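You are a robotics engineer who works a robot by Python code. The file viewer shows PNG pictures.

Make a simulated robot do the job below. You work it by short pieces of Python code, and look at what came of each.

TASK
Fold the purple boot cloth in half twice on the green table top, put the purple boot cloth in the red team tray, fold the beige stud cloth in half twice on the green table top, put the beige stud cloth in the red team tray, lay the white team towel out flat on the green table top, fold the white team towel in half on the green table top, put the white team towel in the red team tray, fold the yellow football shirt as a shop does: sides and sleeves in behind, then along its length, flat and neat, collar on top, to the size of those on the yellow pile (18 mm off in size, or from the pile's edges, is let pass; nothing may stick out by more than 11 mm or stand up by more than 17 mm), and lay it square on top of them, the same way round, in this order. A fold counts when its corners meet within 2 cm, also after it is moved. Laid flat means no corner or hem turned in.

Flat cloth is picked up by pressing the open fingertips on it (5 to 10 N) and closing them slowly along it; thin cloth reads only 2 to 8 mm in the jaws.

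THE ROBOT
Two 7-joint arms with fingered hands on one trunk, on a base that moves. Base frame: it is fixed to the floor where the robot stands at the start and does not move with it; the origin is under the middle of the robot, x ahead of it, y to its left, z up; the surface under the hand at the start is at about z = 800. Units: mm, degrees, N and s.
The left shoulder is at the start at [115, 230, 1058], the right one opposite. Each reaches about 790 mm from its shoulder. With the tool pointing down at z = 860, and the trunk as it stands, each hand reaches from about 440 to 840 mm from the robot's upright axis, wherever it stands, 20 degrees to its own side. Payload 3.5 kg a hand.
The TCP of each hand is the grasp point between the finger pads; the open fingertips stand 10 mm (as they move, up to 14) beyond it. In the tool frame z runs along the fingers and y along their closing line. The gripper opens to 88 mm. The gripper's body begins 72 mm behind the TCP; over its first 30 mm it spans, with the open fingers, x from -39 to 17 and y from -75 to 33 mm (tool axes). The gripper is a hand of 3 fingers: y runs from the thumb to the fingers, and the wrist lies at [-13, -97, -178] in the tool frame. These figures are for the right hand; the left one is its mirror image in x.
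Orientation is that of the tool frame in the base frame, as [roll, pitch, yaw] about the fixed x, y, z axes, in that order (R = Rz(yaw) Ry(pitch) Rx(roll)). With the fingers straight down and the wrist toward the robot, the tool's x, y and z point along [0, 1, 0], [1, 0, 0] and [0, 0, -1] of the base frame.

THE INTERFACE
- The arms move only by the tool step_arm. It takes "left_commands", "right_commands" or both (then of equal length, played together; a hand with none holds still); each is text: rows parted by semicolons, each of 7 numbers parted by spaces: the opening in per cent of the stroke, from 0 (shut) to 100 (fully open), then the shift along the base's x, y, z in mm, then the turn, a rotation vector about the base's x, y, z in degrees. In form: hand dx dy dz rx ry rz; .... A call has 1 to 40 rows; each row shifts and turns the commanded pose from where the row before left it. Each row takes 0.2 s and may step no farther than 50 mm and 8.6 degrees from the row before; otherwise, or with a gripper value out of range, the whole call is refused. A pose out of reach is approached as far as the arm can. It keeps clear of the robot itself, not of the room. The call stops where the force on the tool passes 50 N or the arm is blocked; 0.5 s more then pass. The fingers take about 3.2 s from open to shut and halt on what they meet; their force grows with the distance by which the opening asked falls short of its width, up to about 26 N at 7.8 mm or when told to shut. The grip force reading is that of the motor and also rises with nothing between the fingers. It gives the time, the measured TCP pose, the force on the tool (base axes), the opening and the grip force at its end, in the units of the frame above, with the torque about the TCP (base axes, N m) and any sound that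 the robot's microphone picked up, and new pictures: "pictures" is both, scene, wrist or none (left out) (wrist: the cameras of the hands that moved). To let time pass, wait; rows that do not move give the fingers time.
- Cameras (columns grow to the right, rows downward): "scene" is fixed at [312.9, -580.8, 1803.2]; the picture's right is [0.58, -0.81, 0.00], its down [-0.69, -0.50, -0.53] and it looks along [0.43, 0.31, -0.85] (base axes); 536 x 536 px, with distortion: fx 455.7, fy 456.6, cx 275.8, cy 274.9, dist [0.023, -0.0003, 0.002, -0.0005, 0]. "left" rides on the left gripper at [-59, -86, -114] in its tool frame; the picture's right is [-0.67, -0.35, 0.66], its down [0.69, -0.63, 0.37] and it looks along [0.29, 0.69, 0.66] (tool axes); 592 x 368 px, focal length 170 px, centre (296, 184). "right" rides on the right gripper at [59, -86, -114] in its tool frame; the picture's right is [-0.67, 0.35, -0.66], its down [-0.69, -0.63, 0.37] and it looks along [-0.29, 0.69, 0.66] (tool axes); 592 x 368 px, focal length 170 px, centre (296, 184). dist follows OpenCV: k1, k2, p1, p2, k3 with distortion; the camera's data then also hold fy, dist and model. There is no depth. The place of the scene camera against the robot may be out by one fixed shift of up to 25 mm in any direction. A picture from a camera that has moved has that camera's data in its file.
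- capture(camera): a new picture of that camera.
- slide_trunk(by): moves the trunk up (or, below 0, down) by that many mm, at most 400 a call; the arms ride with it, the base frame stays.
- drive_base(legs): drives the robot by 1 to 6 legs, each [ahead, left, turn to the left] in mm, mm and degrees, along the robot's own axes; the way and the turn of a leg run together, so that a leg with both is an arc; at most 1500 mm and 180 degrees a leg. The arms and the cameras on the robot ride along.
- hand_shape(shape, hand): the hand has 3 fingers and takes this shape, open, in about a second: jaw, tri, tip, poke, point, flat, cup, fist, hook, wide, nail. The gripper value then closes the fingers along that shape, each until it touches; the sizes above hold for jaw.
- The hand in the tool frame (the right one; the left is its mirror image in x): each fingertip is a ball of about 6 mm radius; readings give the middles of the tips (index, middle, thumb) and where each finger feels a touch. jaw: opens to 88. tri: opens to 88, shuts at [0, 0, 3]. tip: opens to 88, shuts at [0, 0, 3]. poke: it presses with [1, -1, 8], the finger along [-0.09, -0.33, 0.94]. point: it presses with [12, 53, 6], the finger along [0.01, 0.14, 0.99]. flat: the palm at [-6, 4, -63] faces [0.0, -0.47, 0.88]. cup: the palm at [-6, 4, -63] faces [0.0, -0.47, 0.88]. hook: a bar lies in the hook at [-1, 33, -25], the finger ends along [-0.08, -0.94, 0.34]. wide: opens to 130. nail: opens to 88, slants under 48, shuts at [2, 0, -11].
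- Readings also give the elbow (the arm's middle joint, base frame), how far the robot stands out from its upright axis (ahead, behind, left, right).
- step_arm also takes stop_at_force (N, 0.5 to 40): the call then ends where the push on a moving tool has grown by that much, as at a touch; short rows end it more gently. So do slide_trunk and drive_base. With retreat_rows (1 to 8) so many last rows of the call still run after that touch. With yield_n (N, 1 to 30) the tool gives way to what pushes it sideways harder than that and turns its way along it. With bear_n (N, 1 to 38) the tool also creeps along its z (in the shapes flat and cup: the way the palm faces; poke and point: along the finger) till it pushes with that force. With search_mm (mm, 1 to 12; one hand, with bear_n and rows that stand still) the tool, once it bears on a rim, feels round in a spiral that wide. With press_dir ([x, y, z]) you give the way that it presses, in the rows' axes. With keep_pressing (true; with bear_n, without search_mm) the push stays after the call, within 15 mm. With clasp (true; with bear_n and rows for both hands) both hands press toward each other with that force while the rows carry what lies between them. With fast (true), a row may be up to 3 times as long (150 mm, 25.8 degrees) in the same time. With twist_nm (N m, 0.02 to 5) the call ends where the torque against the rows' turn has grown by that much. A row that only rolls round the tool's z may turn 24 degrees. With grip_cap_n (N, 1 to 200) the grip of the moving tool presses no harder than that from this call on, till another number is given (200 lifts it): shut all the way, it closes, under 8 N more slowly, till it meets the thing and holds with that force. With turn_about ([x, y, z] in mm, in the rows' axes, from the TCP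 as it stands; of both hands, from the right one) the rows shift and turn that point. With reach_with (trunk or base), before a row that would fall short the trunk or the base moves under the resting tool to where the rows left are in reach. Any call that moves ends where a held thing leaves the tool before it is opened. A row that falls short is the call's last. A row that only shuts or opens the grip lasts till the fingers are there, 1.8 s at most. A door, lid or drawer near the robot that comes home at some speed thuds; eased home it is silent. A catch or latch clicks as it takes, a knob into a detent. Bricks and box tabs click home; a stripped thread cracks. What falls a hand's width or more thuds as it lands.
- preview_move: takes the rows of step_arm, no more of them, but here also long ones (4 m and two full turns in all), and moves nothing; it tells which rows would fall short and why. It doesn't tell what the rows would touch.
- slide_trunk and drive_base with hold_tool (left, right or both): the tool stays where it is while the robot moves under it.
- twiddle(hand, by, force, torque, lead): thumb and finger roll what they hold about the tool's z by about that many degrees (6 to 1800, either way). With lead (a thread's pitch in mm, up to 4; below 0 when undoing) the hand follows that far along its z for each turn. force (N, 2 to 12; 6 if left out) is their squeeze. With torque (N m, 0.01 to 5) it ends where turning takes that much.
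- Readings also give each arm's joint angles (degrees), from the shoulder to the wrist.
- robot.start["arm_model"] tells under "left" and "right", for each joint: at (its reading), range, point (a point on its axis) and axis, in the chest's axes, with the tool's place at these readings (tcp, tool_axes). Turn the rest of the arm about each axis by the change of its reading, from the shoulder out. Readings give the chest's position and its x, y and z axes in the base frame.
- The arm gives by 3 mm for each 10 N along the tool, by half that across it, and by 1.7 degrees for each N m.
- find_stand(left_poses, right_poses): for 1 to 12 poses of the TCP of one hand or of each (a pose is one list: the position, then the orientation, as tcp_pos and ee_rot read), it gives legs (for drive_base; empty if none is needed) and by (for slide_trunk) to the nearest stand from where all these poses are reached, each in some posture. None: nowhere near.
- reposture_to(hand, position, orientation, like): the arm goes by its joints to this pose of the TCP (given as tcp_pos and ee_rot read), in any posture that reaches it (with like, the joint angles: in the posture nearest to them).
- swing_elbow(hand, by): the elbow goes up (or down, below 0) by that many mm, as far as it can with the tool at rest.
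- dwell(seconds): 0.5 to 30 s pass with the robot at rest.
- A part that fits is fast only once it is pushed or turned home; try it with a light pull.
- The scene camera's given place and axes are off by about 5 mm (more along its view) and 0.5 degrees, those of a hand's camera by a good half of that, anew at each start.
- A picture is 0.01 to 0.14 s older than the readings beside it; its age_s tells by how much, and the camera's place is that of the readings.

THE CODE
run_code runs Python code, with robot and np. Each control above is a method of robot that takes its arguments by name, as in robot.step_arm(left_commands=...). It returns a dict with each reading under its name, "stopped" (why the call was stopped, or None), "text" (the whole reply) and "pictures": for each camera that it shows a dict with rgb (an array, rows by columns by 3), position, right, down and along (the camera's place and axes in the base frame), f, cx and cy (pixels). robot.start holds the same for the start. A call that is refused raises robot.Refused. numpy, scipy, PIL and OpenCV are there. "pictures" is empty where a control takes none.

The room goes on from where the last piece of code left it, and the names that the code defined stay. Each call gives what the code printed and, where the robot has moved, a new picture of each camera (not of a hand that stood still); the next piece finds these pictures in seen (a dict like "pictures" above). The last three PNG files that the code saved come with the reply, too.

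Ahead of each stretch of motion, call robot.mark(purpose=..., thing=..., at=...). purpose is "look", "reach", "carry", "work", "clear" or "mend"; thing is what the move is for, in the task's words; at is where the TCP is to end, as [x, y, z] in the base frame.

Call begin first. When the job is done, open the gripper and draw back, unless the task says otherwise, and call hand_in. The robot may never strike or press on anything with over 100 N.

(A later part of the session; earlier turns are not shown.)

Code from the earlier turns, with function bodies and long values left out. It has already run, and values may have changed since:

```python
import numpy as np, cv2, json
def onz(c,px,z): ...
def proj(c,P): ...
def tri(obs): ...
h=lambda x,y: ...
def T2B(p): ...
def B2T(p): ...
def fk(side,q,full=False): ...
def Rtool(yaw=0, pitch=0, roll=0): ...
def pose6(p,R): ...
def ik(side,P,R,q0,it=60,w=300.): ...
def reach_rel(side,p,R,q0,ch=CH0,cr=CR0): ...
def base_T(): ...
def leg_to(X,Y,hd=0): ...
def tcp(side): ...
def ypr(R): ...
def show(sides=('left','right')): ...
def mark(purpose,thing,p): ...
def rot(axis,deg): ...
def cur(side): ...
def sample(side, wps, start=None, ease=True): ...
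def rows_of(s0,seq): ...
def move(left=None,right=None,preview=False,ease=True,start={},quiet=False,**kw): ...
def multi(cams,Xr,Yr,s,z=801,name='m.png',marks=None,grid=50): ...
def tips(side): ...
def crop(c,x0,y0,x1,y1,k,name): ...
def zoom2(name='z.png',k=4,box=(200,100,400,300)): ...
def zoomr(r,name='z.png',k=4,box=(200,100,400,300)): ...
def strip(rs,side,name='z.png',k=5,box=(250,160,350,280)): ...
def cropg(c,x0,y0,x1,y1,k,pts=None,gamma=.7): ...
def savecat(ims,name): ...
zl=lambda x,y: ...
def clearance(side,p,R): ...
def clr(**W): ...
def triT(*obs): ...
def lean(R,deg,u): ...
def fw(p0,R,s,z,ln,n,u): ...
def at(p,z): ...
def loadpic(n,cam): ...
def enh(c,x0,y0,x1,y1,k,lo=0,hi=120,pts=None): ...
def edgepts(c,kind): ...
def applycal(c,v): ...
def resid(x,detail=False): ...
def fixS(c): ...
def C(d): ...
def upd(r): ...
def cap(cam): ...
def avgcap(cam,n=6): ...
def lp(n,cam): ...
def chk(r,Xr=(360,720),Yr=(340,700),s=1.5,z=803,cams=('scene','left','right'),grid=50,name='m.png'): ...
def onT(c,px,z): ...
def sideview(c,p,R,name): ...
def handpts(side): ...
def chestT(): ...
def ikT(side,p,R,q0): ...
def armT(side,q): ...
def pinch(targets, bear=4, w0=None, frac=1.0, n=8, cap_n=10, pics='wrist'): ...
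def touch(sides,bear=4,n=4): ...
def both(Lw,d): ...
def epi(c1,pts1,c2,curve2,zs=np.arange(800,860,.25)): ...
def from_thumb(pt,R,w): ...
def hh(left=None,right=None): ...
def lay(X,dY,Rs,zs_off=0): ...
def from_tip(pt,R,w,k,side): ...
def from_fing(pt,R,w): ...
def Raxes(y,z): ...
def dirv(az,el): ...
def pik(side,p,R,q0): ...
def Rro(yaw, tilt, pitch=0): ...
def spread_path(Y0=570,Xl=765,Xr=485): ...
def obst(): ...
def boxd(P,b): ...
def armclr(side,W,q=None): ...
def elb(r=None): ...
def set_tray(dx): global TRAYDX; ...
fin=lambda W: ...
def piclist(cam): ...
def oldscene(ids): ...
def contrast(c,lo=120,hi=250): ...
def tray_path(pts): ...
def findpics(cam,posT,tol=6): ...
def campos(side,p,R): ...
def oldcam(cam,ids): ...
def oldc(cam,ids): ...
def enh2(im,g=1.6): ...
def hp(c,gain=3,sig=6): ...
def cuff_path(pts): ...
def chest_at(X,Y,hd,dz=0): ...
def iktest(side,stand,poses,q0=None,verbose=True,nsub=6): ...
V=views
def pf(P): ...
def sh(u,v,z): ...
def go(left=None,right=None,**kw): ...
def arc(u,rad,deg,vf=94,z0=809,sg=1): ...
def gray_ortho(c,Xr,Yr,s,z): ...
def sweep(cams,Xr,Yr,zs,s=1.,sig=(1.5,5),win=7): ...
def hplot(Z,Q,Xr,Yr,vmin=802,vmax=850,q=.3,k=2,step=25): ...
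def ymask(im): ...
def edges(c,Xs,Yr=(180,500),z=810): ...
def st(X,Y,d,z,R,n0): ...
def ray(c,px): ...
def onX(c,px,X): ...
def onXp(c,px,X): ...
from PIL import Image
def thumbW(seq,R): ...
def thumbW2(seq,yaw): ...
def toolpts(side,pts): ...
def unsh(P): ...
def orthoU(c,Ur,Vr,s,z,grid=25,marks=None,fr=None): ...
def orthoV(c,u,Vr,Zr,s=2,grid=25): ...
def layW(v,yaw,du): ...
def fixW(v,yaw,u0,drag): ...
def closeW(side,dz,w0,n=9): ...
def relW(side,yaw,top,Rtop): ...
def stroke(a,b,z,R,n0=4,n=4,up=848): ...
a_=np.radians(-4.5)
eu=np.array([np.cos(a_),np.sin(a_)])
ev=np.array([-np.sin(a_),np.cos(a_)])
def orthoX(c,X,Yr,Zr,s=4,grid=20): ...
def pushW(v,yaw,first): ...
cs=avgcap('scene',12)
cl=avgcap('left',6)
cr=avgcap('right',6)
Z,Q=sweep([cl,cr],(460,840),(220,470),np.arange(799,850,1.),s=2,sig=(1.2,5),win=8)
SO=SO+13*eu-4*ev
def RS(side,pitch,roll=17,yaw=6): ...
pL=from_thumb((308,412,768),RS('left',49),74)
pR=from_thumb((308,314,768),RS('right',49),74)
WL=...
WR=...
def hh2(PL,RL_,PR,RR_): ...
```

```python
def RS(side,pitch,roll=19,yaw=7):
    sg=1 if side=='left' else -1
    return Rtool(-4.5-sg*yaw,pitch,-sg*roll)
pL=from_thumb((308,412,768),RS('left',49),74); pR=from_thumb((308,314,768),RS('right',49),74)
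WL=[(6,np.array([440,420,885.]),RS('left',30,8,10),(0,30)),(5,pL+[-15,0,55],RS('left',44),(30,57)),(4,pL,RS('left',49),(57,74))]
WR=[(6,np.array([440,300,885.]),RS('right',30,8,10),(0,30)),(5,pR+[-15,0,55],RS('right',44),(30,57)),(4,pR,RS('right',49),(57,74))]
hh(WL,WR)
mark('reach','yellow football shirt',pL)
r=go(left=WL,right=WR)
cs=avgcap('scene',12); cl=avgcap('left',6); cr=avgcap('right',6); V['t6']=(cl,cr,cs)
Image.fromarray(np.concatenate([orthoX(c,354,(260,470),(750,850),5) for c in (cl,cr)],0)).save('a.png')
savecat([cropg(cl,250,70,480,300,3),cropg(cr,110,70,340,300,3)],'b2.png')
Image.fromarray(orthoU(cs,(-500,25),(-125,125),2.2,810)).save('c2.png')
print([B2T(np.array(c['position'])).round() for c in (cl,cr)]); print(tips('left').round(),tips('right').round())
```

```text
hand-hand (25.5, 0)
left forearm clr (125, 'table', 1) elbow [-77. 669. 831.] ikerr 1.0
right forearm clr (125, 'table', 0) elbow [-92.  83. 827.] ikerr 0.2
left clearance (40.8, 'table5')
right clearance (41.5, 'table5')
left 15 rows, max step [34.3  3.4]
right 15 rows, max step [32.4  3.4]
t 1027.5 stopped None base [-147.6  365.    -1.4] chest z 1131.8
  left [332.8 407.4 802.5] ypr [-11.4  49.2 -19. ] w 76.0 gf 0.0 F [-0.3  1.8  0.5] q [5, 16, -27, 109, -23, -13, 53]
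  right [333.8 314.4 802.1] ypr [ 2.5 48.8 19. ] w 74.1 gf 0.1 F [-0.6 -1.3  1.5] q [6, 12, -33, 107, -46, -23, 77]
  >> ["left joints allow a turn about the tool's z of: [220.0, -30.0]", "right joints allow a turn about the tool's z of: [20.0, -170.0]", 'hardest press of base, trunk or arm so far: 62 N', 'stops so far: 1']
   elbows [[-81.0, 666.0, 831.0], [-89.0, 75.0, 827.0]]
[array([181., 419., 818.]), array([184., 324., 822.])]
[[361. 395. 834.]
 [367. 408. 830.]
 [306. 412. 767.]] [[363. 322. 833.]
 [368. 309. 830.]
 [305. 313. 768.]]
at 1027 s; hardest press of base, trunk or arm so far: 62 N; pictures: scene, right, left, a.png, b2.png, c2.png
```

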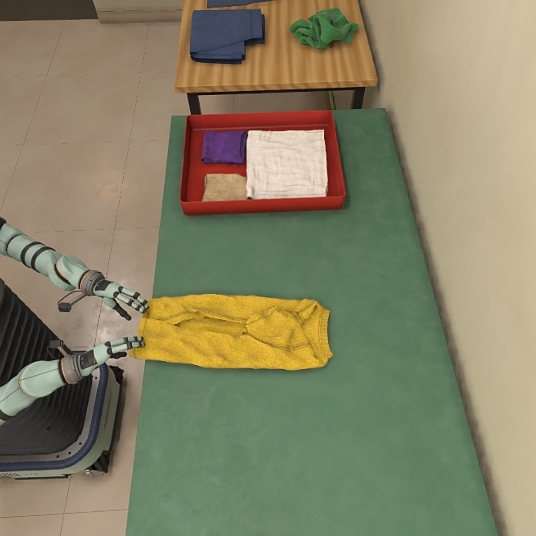

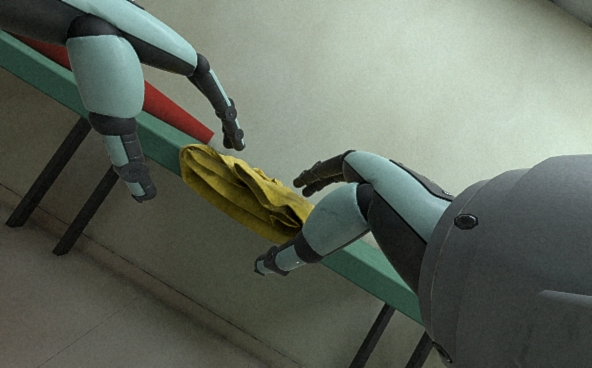

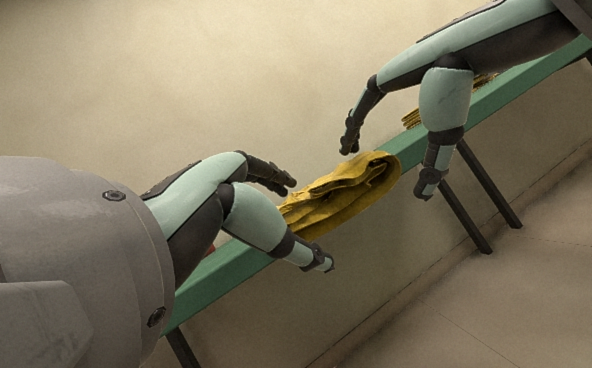

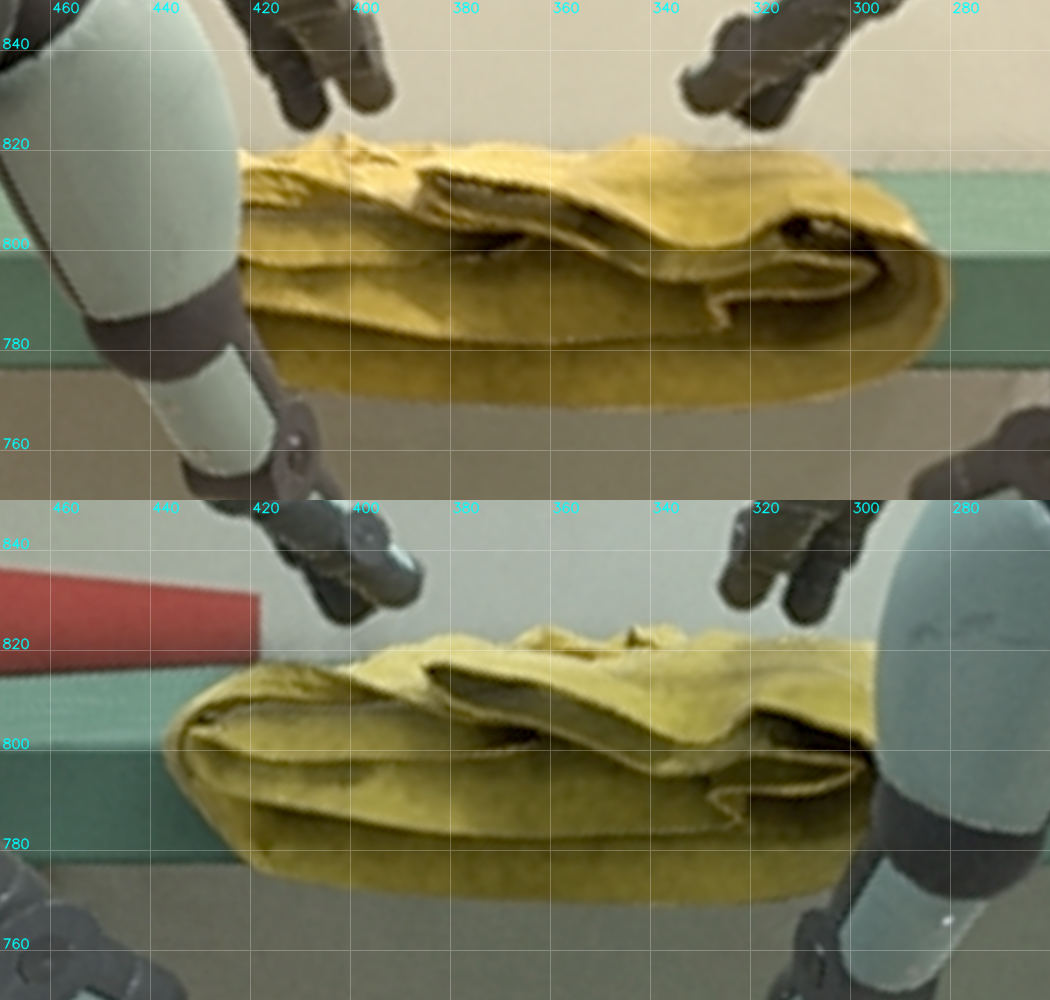

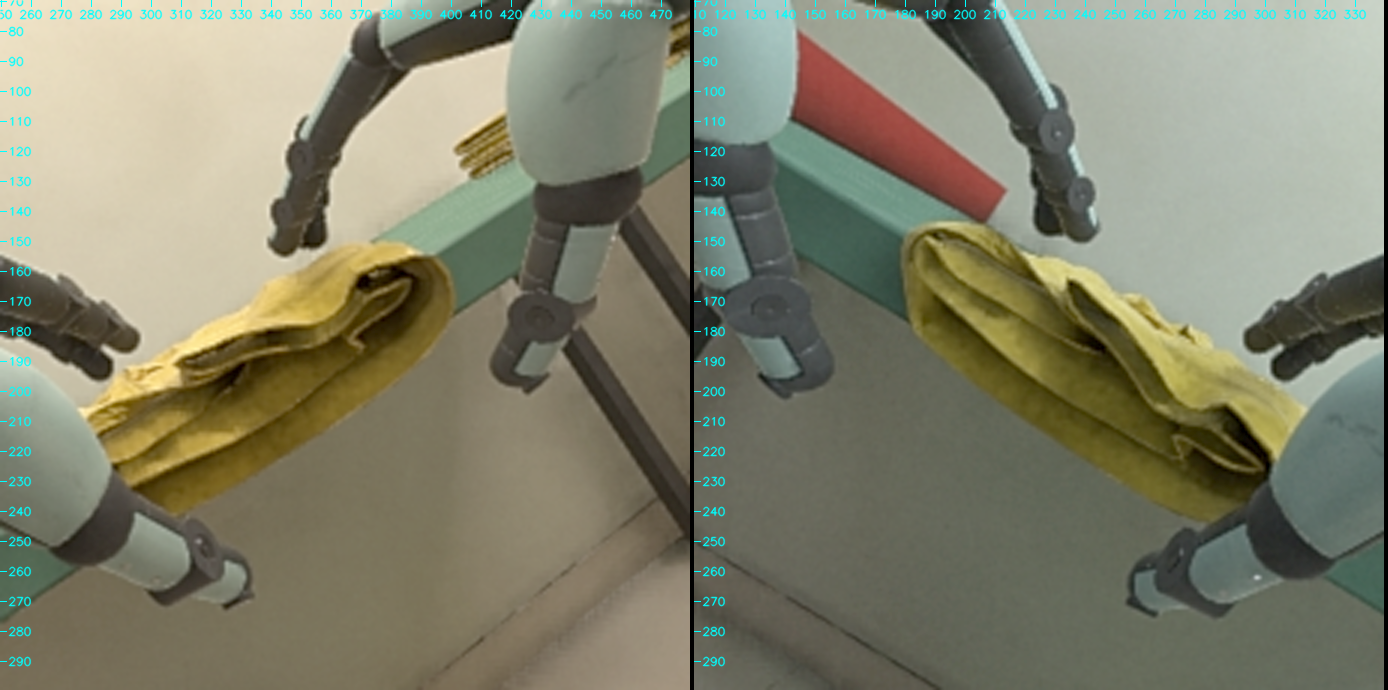

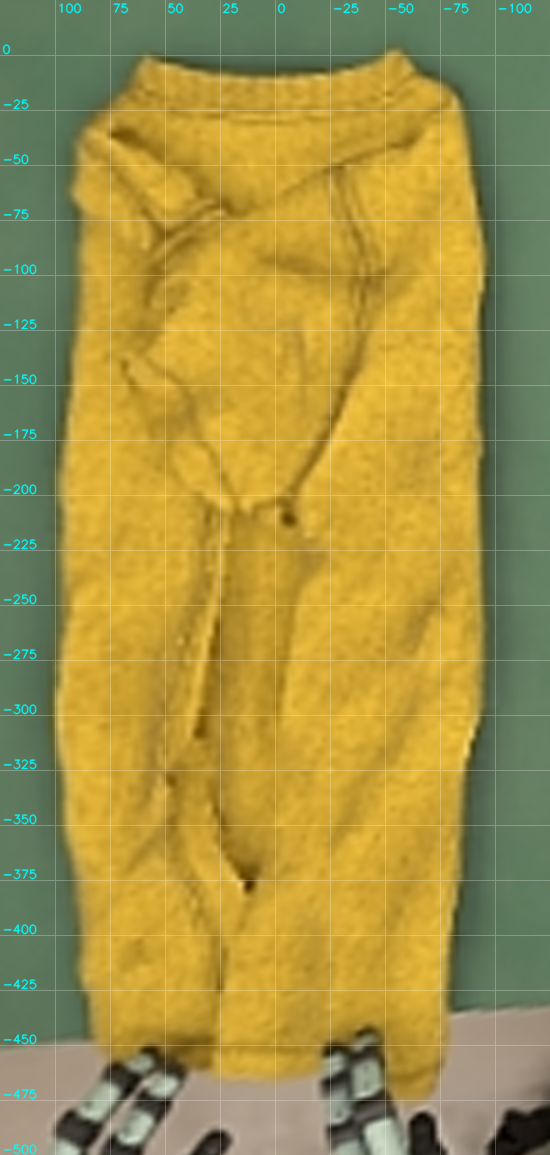

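```python
def scoopW(side,Y,Y0):
    seq=[(4,(330,(Y+Y0)/2,747),52,75,88),(5,(371,Y,747.5),52,88,88),(3,(362,Y,762),51,88,76),(3,(359,Y,778),50,76,62),(3,(358.5,Y,793),48,62,46)]
    return [(n,from_thumb(pt,RS(side,pit),w1),RS(side,pit),(w0,w1)) for n,pt,pit,w0,w1 in seq]
WL=scoopW('left',390,400); WR=scoopW('right',309,311)
hh(WL,WR)
for s,W in (('left',WL),('right',WR)):
    iktest(s,tuple(base_T()),[(w[1],w[2]) for w in W])
    for P,R,g in sample(s,W)[1]:
        sg=1 if s=='right' else -1
        print(s,(P+R@np.array([0,-(g/2+6),2.8])).round(1),(P+R@np.array([5*sg,(g/2+6.3),3.2])).round(1),(P+R@np.array([-9*sg,(g/2+6.3),3.2])).round(1),round(g,1))
move(left=WL,right=WR,preview=True);
```

```text
hand-hand (28.1, 8)
  left [358. 390. 788.] [-11.5  52.  -19. ] err 0.4 q [8, 8, -24, 98, -29, -4, 50] elb [-66. 631. 825.] wr [187. 496. 813.] (135, 'table')
  left [399. 385. 789.] [-11.5  52.  -19. ] err 0.1 q [15, 7, -22, 90, -29, -3, 50] elb [-27. 622. 829.] wr [228. 491. 813.] (95, 'table')
  left [387. 386. 798.] [-11.5  51.  -19. ] err 0.1 q [14, 10, -25, 95, -26, -8, 52] elb [-33. 634. 829.] wr [217. 492. 826.] (107, 'table')
  left [381. 387. 808.] [-11.5  50.  -19. ] err 0.1 q [14, 12, -27, 99, -23, -13, 54] elb [-33. 645. 831.] wr [210. 492. 839.] (116, 'table')
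  left [376. 387. 816.] [-11.5  48.  -19. ] err 0.1 q [14, 15, -29, 103, -18, -19, 55] elb [-28. 658. 834.] wr [207. 493. 854.] (124, 'table')
left [308.8 409.4 764. ] [364.1 393.3 834.1] [370.1 405.6 831.2] 78.2
left [314.7 404.2 757.5] [371.2 387.8 830.7] [377.3 400.1 827.8] 81.5
left [322.5 398.5 750.9] [380.1 381.9 827.4] [386.2 394.1 824.6] 84.8
left [330. 395. 747.] [388.6 378.1 826.8] [394.7 390.4 824. ] 88.0
left [338.8 393.4 747. ] [397.4 376.5 826.8] [403.6 388.8 824. ] 88.0
left [349.6 392.  747.1] [408.1 375.2 826.9] [414.3 387.4 824.1] 88.0
left [360.  391.  747.2] [418.6 374.1 827. ] [424.7 386.3 824.2] 88.0
left [367.9 390.3 747.3] [426.5 373.4 827.1] [432.6 385.6 824.3] 88.0
left [371.  390.  747.5] [429.6 373.1 827.3] [435.7 385.4 824.5] 88.0
left [369.5 389.9 751. ] [426.1 373.4 827.3] [432.3 385.7 824.5] 84.0
left [365.4 389.9 756.5] [420.  373.9 829.3] [426.1 386.1 826.5] 80.0
left [362. 390. 762.] [414.5 374.4 831.4] [420.6 386.6 828.5] 76.0
left [360.6 390.  767.4] [410.6 374.9 832.8] [416.7 387.1 830. ] 71.3
left [359.7 390.  772.8] [407.1 375.4 834.4] [413.2 387.6 831.5] 66.7
left [359. 390. 778.] [403.9 375.9 835.7] [410.  388.2 832.8] 62.0
left [358.3 390.1 783.8] [400.5 376.5 836.9] [406.5 388.8 833.9] 56.7
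left [357.9 390.1 789.3] [397.1 377.2 837.9] [403.1 389.5 834.9] 51.3
left [358.5 390.  793. ] [394.8 377.6 837.2] [400.8 389.9 834.1] 46.0
  right [359. 310. 788.] [ 2.5 52.  19. ] err 0.3 q [6, 4, -24, 98, -63, -9, 81] elb [-88. 114. 824.] wr [173. 232. 813.] (149, 'table')
  right [400. 309. 789.] [ 2.5 52.  19. ] err 0.2 q [13, 3, -21, 90, -62, -7, 81] elb [-50. 119. 828.] wr [214. 231. 813.] (108, 'table')
  right [388. 309. 798.] [ 2.5 51.  19. ] err 0.4 q [13, 8, -26, 95, -53, -15, 81] elb [-50.  94. 829.] wr [202. 231. 825.] (121, 'table')
  right [381. 309. 808.] [ 2.5 50.  19. ] err 0.2 q [14, 12, -30, 99, -45, -21, 80] elb [-46.  76. 832.] wr [196. 231. 839.] (130, 'table')
  right [376. 309. 816.] [ 2.5 48.  19. ] err 0.2 q [16, 15, -33, 103, -36, -27, 78] elb [-39.  61. 836.] wr [192. 231. 854.] (137, 'table')
right [309.1 313.5 763.8] [366.5 320.9 833.6] [370.6 307.9 830.6] 78.2
right [314.9 312.2 757.4] [373.5 319.7 830.4] [377.6 306.6 827.5] 81.5
right [322.6 310.8 750.9] [382.1 318.3 827.3] [386.3 305.2 824.4] 84.8
right [330. 310. 747.] [390.5 317.5 826.8] [394.7 304.4 824. ] 88.0
right [338.8 309.7 747. ] [399.3 317.2 826.8] [403.4 304.1 824. ] 88.0
right [349.5 309.4 747.1] [410.  316.9 826.9] [414.2 303.9 824.1] 88.0
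right [360.  309.2 747.2] [420.4 316.7 827. ] [424.6 303.7 824.2] 88.0
right [367.9 309.1 747.3] [428.4 316.6 827.1] [432.5 303.5 824.3] 88.0
right [371.  309.  747.5] [431.5 316.5 827.3] [435.7 303.4 824.5] 88.0
right [369.5 309.  751. ] [428.  316.4 827.3] [432.2 303.3 824.5] 84.0
right [365.4 309.  756.5] [421.8 316.3 829.3] [425.9 303.3 826.5] 80.0
right [362. 309. 762.] [416.3 316.2 831.4] [420.5 303.2 828.5] 76.0
right [360.6 309.  767.4] [412.4 316.1 832.8] [416.5 303.1 830. ] 71.3
right [359.7 309.  772.8] [408.8 316.  834.4] [412.9 302.9 831.5] 66.7
right [359. 309. 778.] [405.5 315.9 835.7] [409.6 302.8 832.8] 62.0
right [358.3 309.  783.8] [402.  315.8 836.9] [406.1 302.7 833.9] 56.7
right [357.8 309.  789.3] [398.7 315.6 837.9] [402.7 302.5 834.9] 51.3
right [358.5 309.  793. ] [396.3 315.5 837.2] [400.3 302.4 834.1] 46.0
left 18 rows, max step [11.3  0.7]
right 18 rows, max step [10.7  0.8]
every row is in reach
left fingertips at the last pose, as now bent (base frame): [[546.0, -83.0, 846.0], [559.0, -80.0, 843.0], [524.0, -29.0, 781.0]]
right fingertips at the last pose, as now bent (base frame): [[501.0, -121.0, 847.0], [493.0, -133.0, 844.0], [458.0, -81.0, 782.0]]
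at 1027 s; hardest press of base, trunk or arm so far: 62 N; pictures: scene
```

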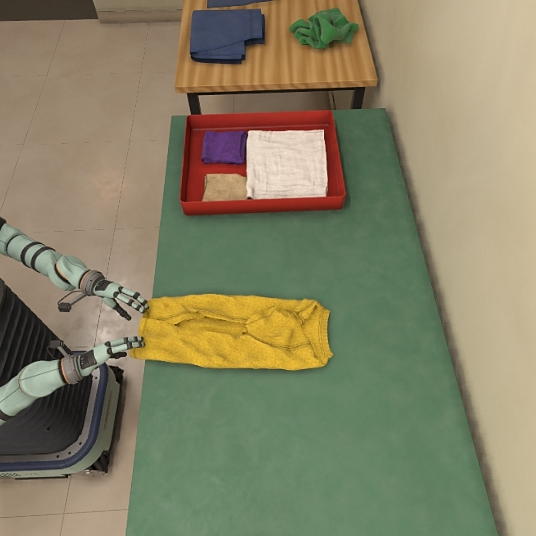

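```python
def scoopW(side,Y,Y0):
    seq=[(4,(330,(Y+Y0)/2,748.5),51,75,88),(5,(371,Y,749),51,88,88),(3,(361,Y,763),50,88,76),(3,(358,Y,779),49,76,62),(3,(358,Y,794),48,62,46)]
    return [(n,from_thumb(pt,RS(side,pit),w1),RS(side,pit),(w0,w1)) for n,pt,pit,w0,w1 in seq]
WL=scoopW('left',390,400); WR=scoopW('right',309,311)
mark('reach','yellow football shirt',WL[-1][1])
r=go(left=WL,right=WR)
cl=avgcap('left',6); cr=avgcap('right',6)
Image.fromarray(np.concatenate([orthoX(c,346,(260,470),(760,860),5) for c in (cl,cr)],0)).save('a.png')
savecat([cropg(cl,250,90,440,280,4),cropg(cr,150,90,340,280,4)],'b2.png')
print(tips('left').round(),tips('right').round())
```

```text
left forearm clr (94, 'table', 8) elbow [-28. 658. 834.] ikerr 0.7
right forearm clr (108, 'table', 8) elbow [-39.  61. 836.] ikerr 0.9
left clearance (4.6, 'table4')
right clearance (7.1, 'table4')
left 18 rows, max step [11.3  0.4]
right 18 rows, max step [10.7  0.5]
t 1032.2 stopped None base [-147.6  365.    -1.4] chest z 1132.0
  left [375.6 387.1 817.3] ypr [-11.7  48.1 -18.6] w 46.4 gf 0.1 F [-0.6  0.5  1.9] q [14, 16, -29, 104, -20, -20, 57]
  right [375.5 309.2 817.2] ypr [ 2.6 48.2 18.8] w 47.6 gf 0.0 F [-1.5 -0.8  0.8] q [15, 15, -33, 104, -36, -28, 78]
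  >> ["left joints allow a turn about the tool's z of: [230.0, -30.0]", "right joints allow a turn about the tool's z of: [30.0, -230.0]", 'hardest press of base, trunk or arm so far: 62 N', 'stops so far: 1']
   elbows [[-28.0, 660.0, 835.0], [-40.0, 60.0, 835.0]]
[[395. 376. 838.]
 [400. 390. 835.]
 [358. 390. 794.]] [[400. 316. 841.]
 [397. 302. 834.]
 [360. 310. 796.]]
at 1033 s; hardest press of base, trunk or arm so far: 62 N; pictures: scene, right, left, a.png, b2.png
```

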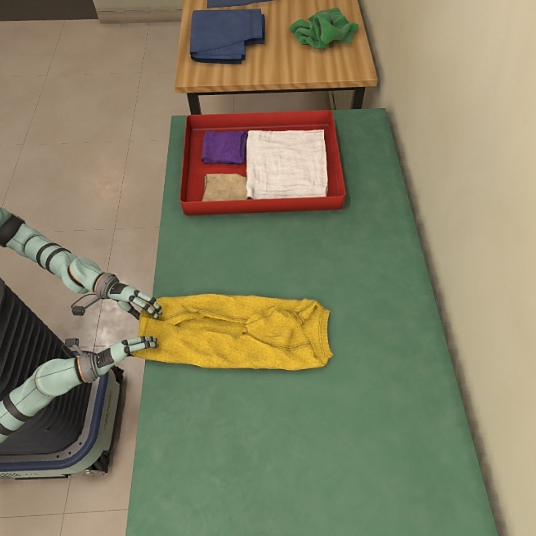

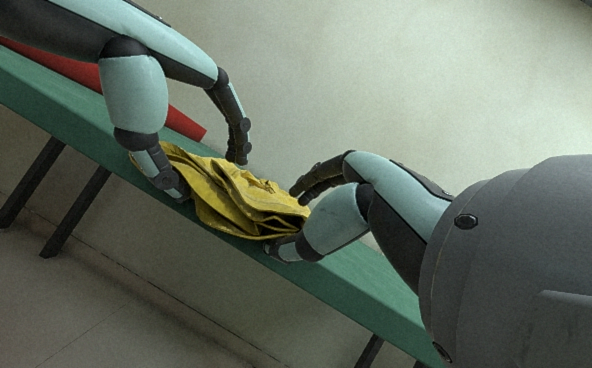

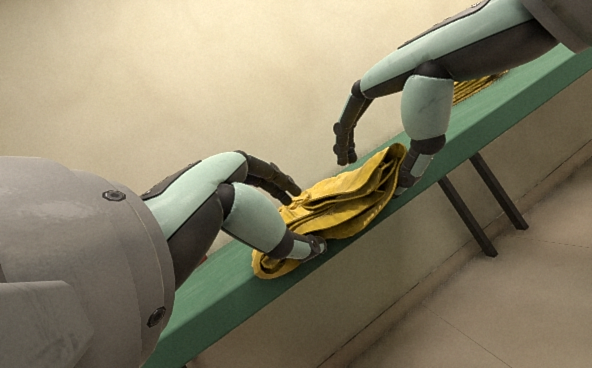

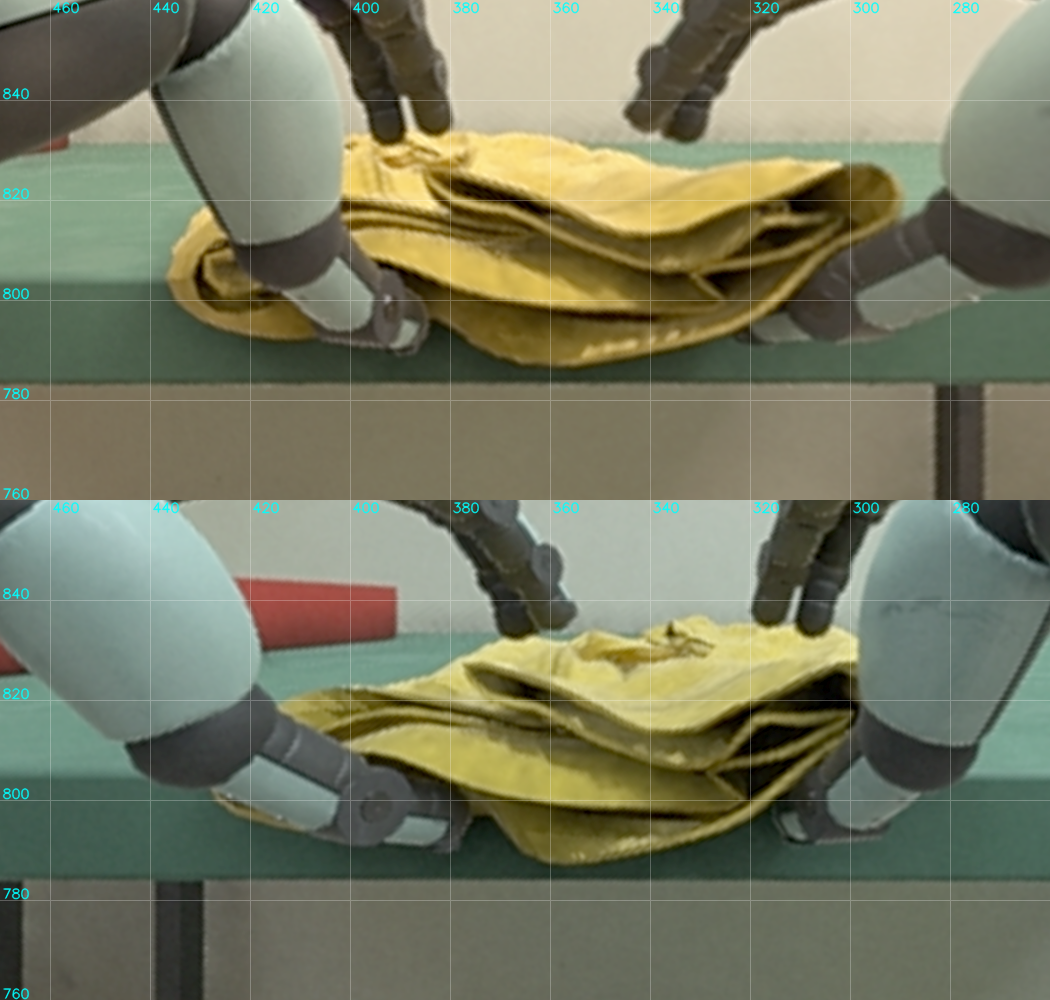

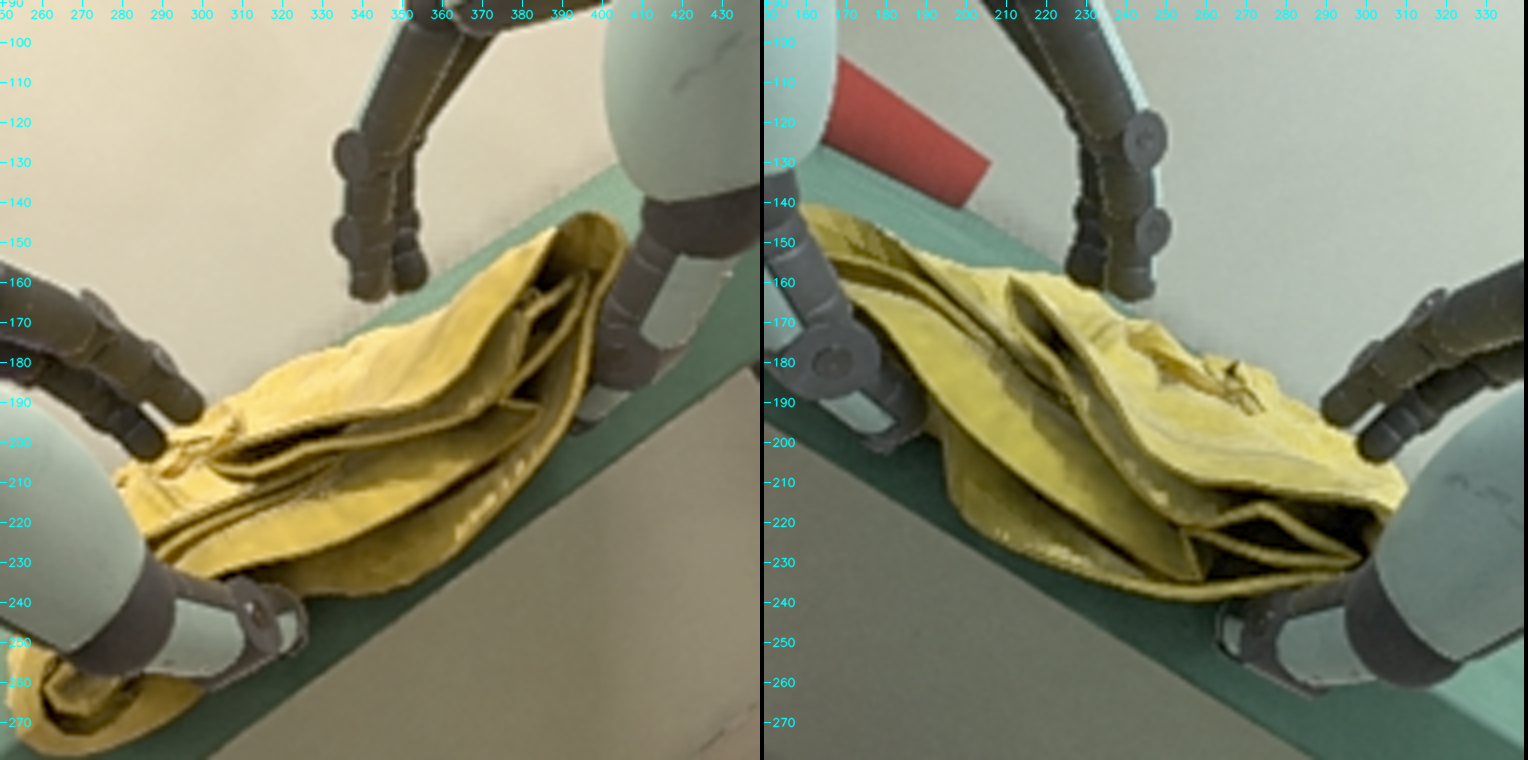

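```python
cl=avgcap('left',14); cr=avgcap('right',14)
tl=tips('left')[2]
savecat([cropg(cl,245,205,365,290,7,[tl],gamma=.5),cropg(cr,135,145,235,235,7,[tl],gamma=.5)],'a.png')
```

```text
at 1033 s; hardest press of base, trunk or arm so far: 62 N; pictures: a.png
```

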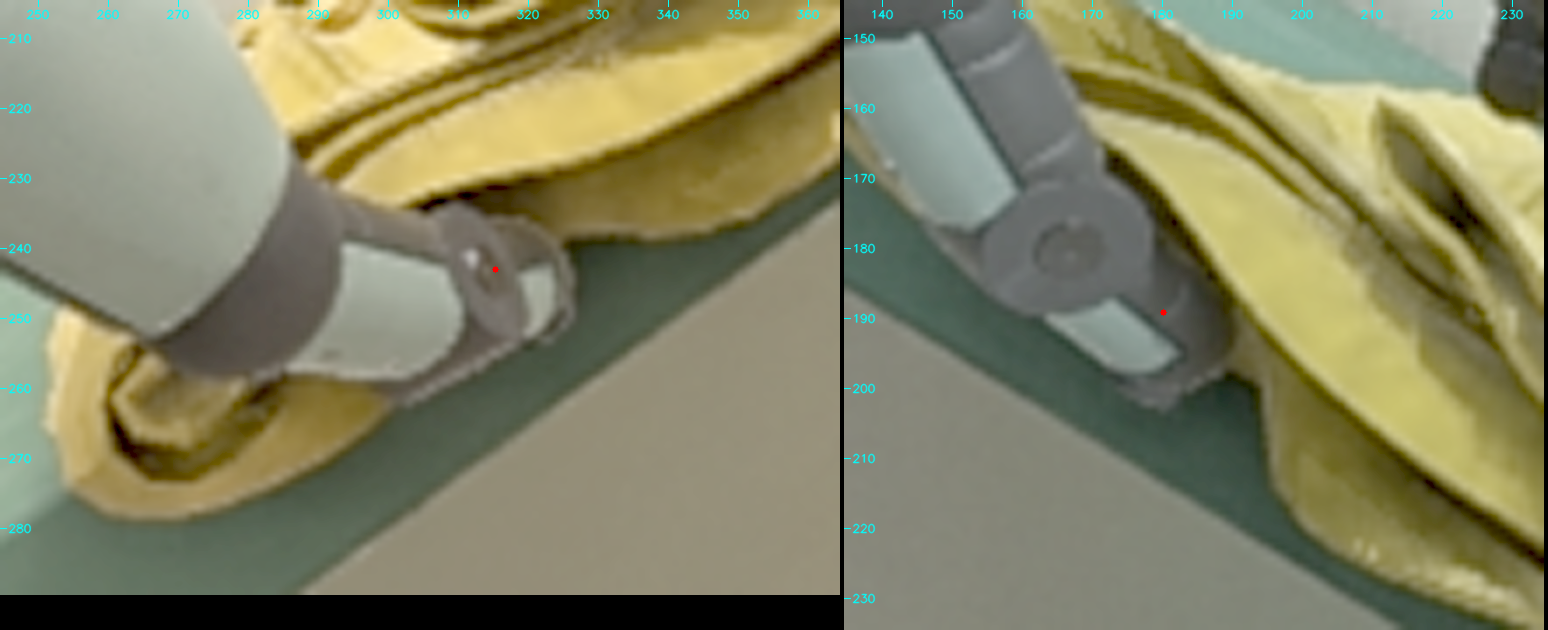

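```python
seq=[(4,(342,392,770),50,46,68),(4,(348,392,743),52,68,88),(1,(350,392,743),52,88,88),(4,(378,390,743),52,88,88),(2,(372,390,753),52,88,84),(3,(359,390,764),51,84,74),(3,(354,390,779),50,74,61),(3,(357,390,794),48,61,46)]
WL=[(n,from_thumb(pt,RS('left',pit),w1),RS('left',pit),(w0,w1)) for n,pt,pit,w0,w1 in seq]
hh(WL,None); print(handpts('left'))
move(left=WL,preview=True)
r=move(left=WL)
cl=avgcap('left',10); cr=avgcap('right',10)
tl=tips('left')[2]
savecat([cropg(cl,245,185,385,290,6,[tl],gamma=.5),cropg(cr,135,135,275,245,6,[tl],gamma=.5)],'a.png')
```

```text
hand-hand (29.9, 0)
[([-59, -86, -114], 24), ([13, -97, -178], 48), ([11, -52, -112], 32), ([6, -28, -58], 14), ([0, -32, -38], 10), ([2, 34, -26], 12), ([4, 26, -67], 14)]
left 24 rows, max step [9.5 0.7]
every row is in reach
left fingertips at the last pose, as now bent (base frame): [[541.0, -73.0, 837.0], [554.0, -69.0, 835.0], [527.0, -36.0, 793.0]]
left 24 rows, max step [9.5 0.7]
t 1037.8 stopped None base [-147.6  365.    -1.4] chest z 1132.0
  left [374.1 387.4 817. ] ypr [-11.1  48.  -19.3] w 47.6 gf 0.0 F [-0.7 -0.5 -0.8] q [14, 15, -29, 104, -19, -19, 56]
  >> ["left joints allow a turn about the tool's z of: [240.0, -30.0]", 'hardest press of base, trunk or arm so far: 62 N', 'stops so far: 1']
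at 1038 s; hardest press of base, trunk or arm so far: 62 N; pictures: scene, a.png
```

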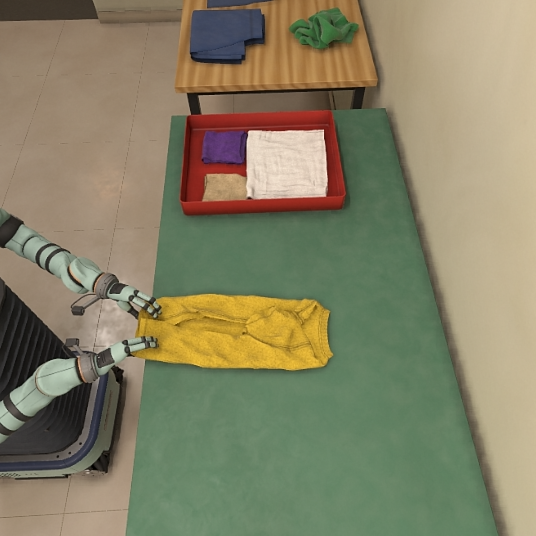

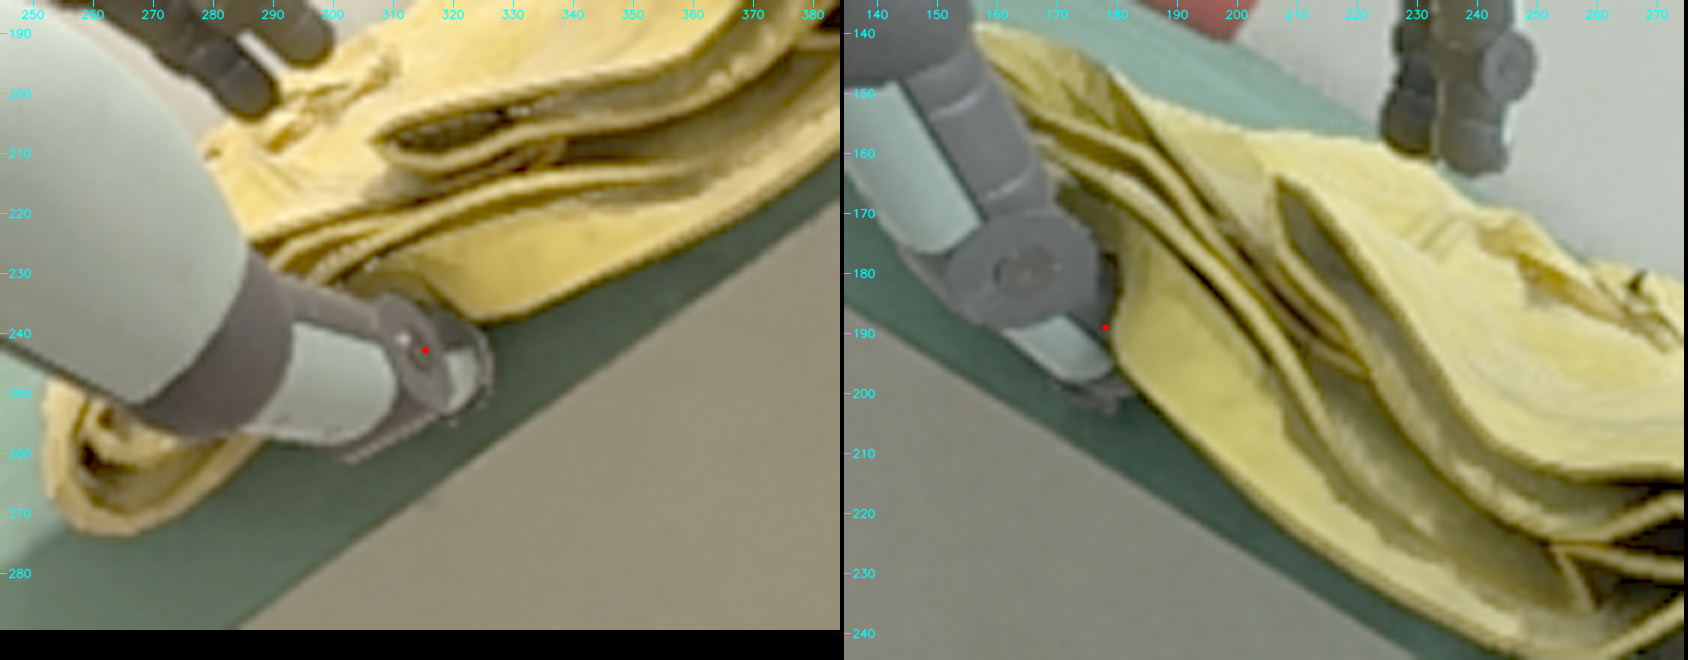

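```python
def closeS(side,Y):
    seq=[(3,(357.5,Y,799),47,46,31,None),(3,(360,Y,805),45,31,16,None),(3,(365,Y,811),45,16,2,8),(3,(365.5,Y,811.5),45,0,0,8)]
    return [(n,from_thumb(pt,RS(side,pit),w1 if wt is None else wt),RS(side,pit),(w0,w1)) for n,pt,pit,w0,w1,wt in seq]
WL=closeS('left',389); WR=closeS('right',309.5)
hh(WL,WR)
r=go(left=WL,right=WR,grip_cap_n=14)
print(r['left_fingertips'],r['right_fingertips'])
cl=avgcap('left',8); cr=avgcap('right',8)
def toolpts(side,pts):
    p,R=tcp(side); return [p+R@np.array(q,float) for q in pts]
gL=toolpts('left',[(0,-1,z) for z in (2,-8,-18,-28)]); gR=toolpts('right',[(0,-1,z) for z in (2,-8,-18,-28)])
savecat([cropg(cl,245,115,405,275,5,gL+gR,gamma=.55),cropg(cr,165,115,325,275,5,gL+gR,gamma=.55)],'a.png')
print(unsh(tcp('left')[0]),unsh(tcp('right')[0]))
```

```text
hand-hand (29.8, 0)
left forearm clr (126, 'table', 0) elbow [-21. 671. 838.] ikerr 0.7
right forearm clr (138, 'table', 0) elbow [-32.  49. 840.] ikerr 0.7
left clearance (34.9, 'table4')
right clearance (35.9, 'table4')
left 12 rows, max step [1.8 0.7]
right 12 rows, max step [2.7 0.7]
t 1041.4 stopped None base [-147.6  365.    -1.4] chest z 1132.0
  left [371.  389.1 820.5] ypr [-11.9  44.9 -18.8] w 5.9 gf 13.8 F [0.8 1.5 0.4] q [16, 19, -32, 107, -14, -26, 59]
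  right [371.  308.9 820.4] ypr [ 2.2 45.  19.3] w 5.5 gf 13.2 F [-1.3 -1.1 -0.5] q [16, 17, -35, 106, -27, -34, 76]
  >> ["left joints allow a turn about the tool's z of: [230.0, -30.0]", "right joints allow a turn about the tool's z of: [30.0, -220.0]", 'hardest press of base, trunk or arm so far: 62 N', 'stops so far: 1']
   elbows [[-17.0, 677.0, 841.0], [-33.0, 49.0, 839.0]]
[[-5.9, 6.6, 3.1], [9.0, 6.7, 2.4], [-1.3, -6.7, 0.5]] [[4.4, 6.0, 2.5], [-8.9, 6.9, 1.7], [1.0, -6.0, 1.6]]
(-446.3, 29.2) (-440.1, -50.7)
at 1041 s; hardest press of base, trunk or arm so far: 62 N; pictures: scene, right, left, a.png
```

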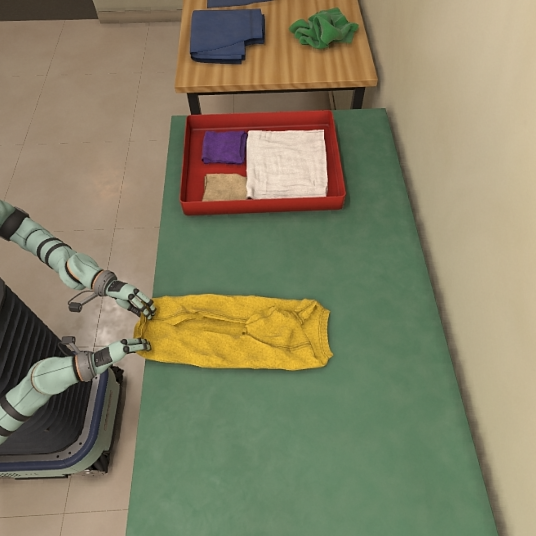

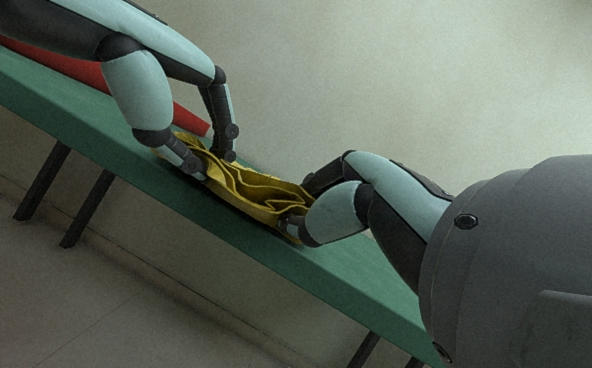

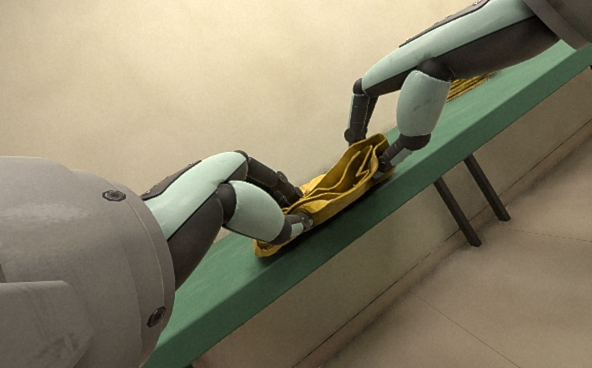

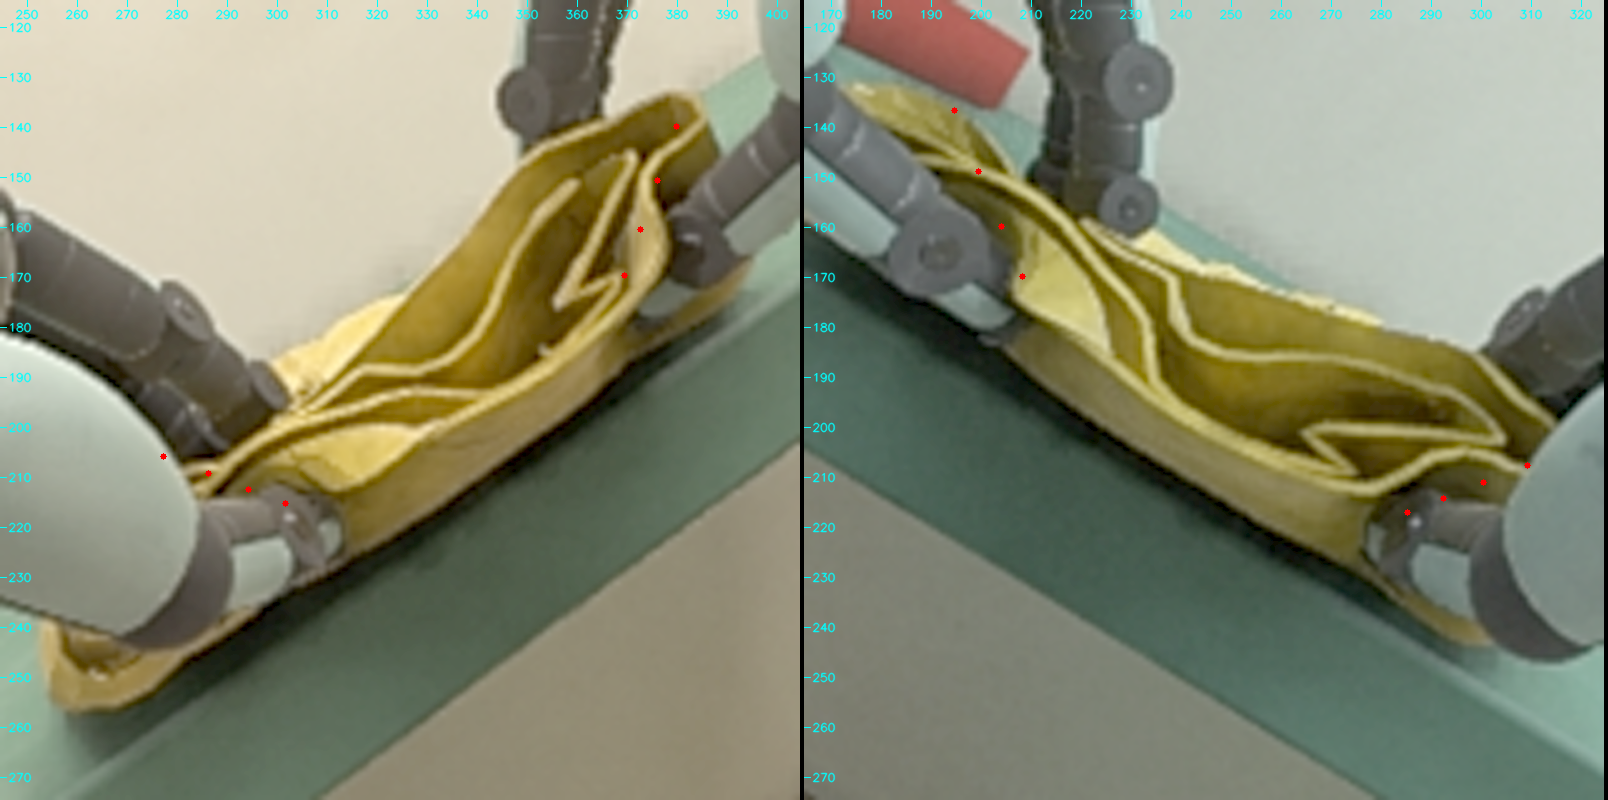

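```python
WL=[(4,sh(-424,29.5,868),RS('left',40),0),(4,sh(-370,30,928),RS('left',33),0),(4,sh(-305,30.5,980),RS('left',26),0),(5,sh(-243,31,1001),RS('left',20),0)]
WR=[(4,sh(-419,-51,866),RS('right',40),0),(4,sh(-367,-51.5,925),RS('right',33),0),(4,sh(-304,-52,976),RS('right',26),0),(5,sh(-244,-52,996),RS('right',20),0)]
hh(WL,WR)
mark('work','yellow football shirt',WL[-1][1])
r=go(left=WL,right=WR)
cl=avgcap('left',4); cr=avgcap('right',4); cs=avgcap('scene',10); V['apex4']=(cl,cr,cs)
savecat([orthoV(c,-255,(-140,140),(790,1030),2.5) for c in (cl,cr)],'a.png')
Image.fromarray(cropg(cs,190,250,350,385,6,gamma=.6)).save('b2.png')
for s in ('left','right'):
    q=None
    for X,Y in ((-40,350),(40,340),(92,335)):
        o=iktest(s,(X,Y,-4.5),[tcp(s)],q0=q); q=o[-1][1]
```

```text
hand-hand (28.4, 16)
left forearm clr (131, 'table', 0) elbow [ 216.  627. 1036.] ikerr 0.9
right forearm clr (145, 'table', 0) elbow [ 193.   72. 1019.] ikerr 0.8
left clearance (40.8, 'table4')
right clearance (43.1, 'table4')
left 17 rows, max step [22.7  1.8]
right 17 rows, max step [22.1  1.8]
t 1045.3 stopped None base [-147.6  365.    -1.4] chest z 1131.6
  left [ 574.4  374.5 1001.1] ypr [-11.6  20.  -19. ] w 4.7 gf 13.9 F [-0.6  0.6  0.2] q [72, 24, -28, 67, 56, -63, 49]
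  right [566.9 291.8 996.3] ypr [ 2.5 19.8 19.3] w 5.5 gf 13.4 F [-1.   0.2  0.7] q [69, 24, -26, 73, 49, -68, 58]
  >> ["left joints allow a turn about the tool's z of: [60.0, -80.0]", "right joints allow a turn about the tool's z of: [80.0, -70.0]", 'hardest press of base, trunk or arm so far: 62 N', 'stops so far: 1']
   elbows [[215.0, 627.0, 1033.0], [193.0, 71.0, 1016.0]]
  left [ 574.  375. 1001.] [-11.6  20.  -19. ] err 0.3 q [56, 34, -25, 104, 55, -82, 71] elb [295. 671. 977.] wr [ 444.  472. 1122.] (139, 'tray')
  left [ 574.  375. 1001.] [-11.6  20.  -19. ] err 0.3 q [49, 37, -25, 124, 57, -94, 83] elb [349. 688. 957.] wr [ 444.  473. 1122.] (85, 'tray')
  left [ 574.  375. 1001.] [-11.6  20.  -19. ] err 0.2 q [45, 38, -25, 135, 59, -103, 91] elb [386. 694. 948.] wr [ 444.  473. 1122.] (55, 'tray')
  right [567. 292. 996.] [ 2.5 19.8 19.3] err 0.6 q [59, 22, -28, 99, 48, -86, 74] elb [258.  33. 968.] wr [ 424.  214. 1117.] (153, 'table')
  right [567. 292. 996.] [ 2.5 19.8 19.3] err 0.5 q [52, 21, -29, 118, 48, -101, 85] elb [313.  20. 937.] wr [ 424.  214. 1117.] (99, 'table')
  right [567. 292. 996.] [ 2.5 19.8 19.3] err 0.3 q [48, 20, -31, 129, 50, -112, 92] elb [349.  20. 919.] wr [ 424.  215. 1117.] (71, 'table')
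at 1051 s; hardest press of base, trunk or arm so far: 62 N; pictures: scene, right, left, a.png, b2.png
```

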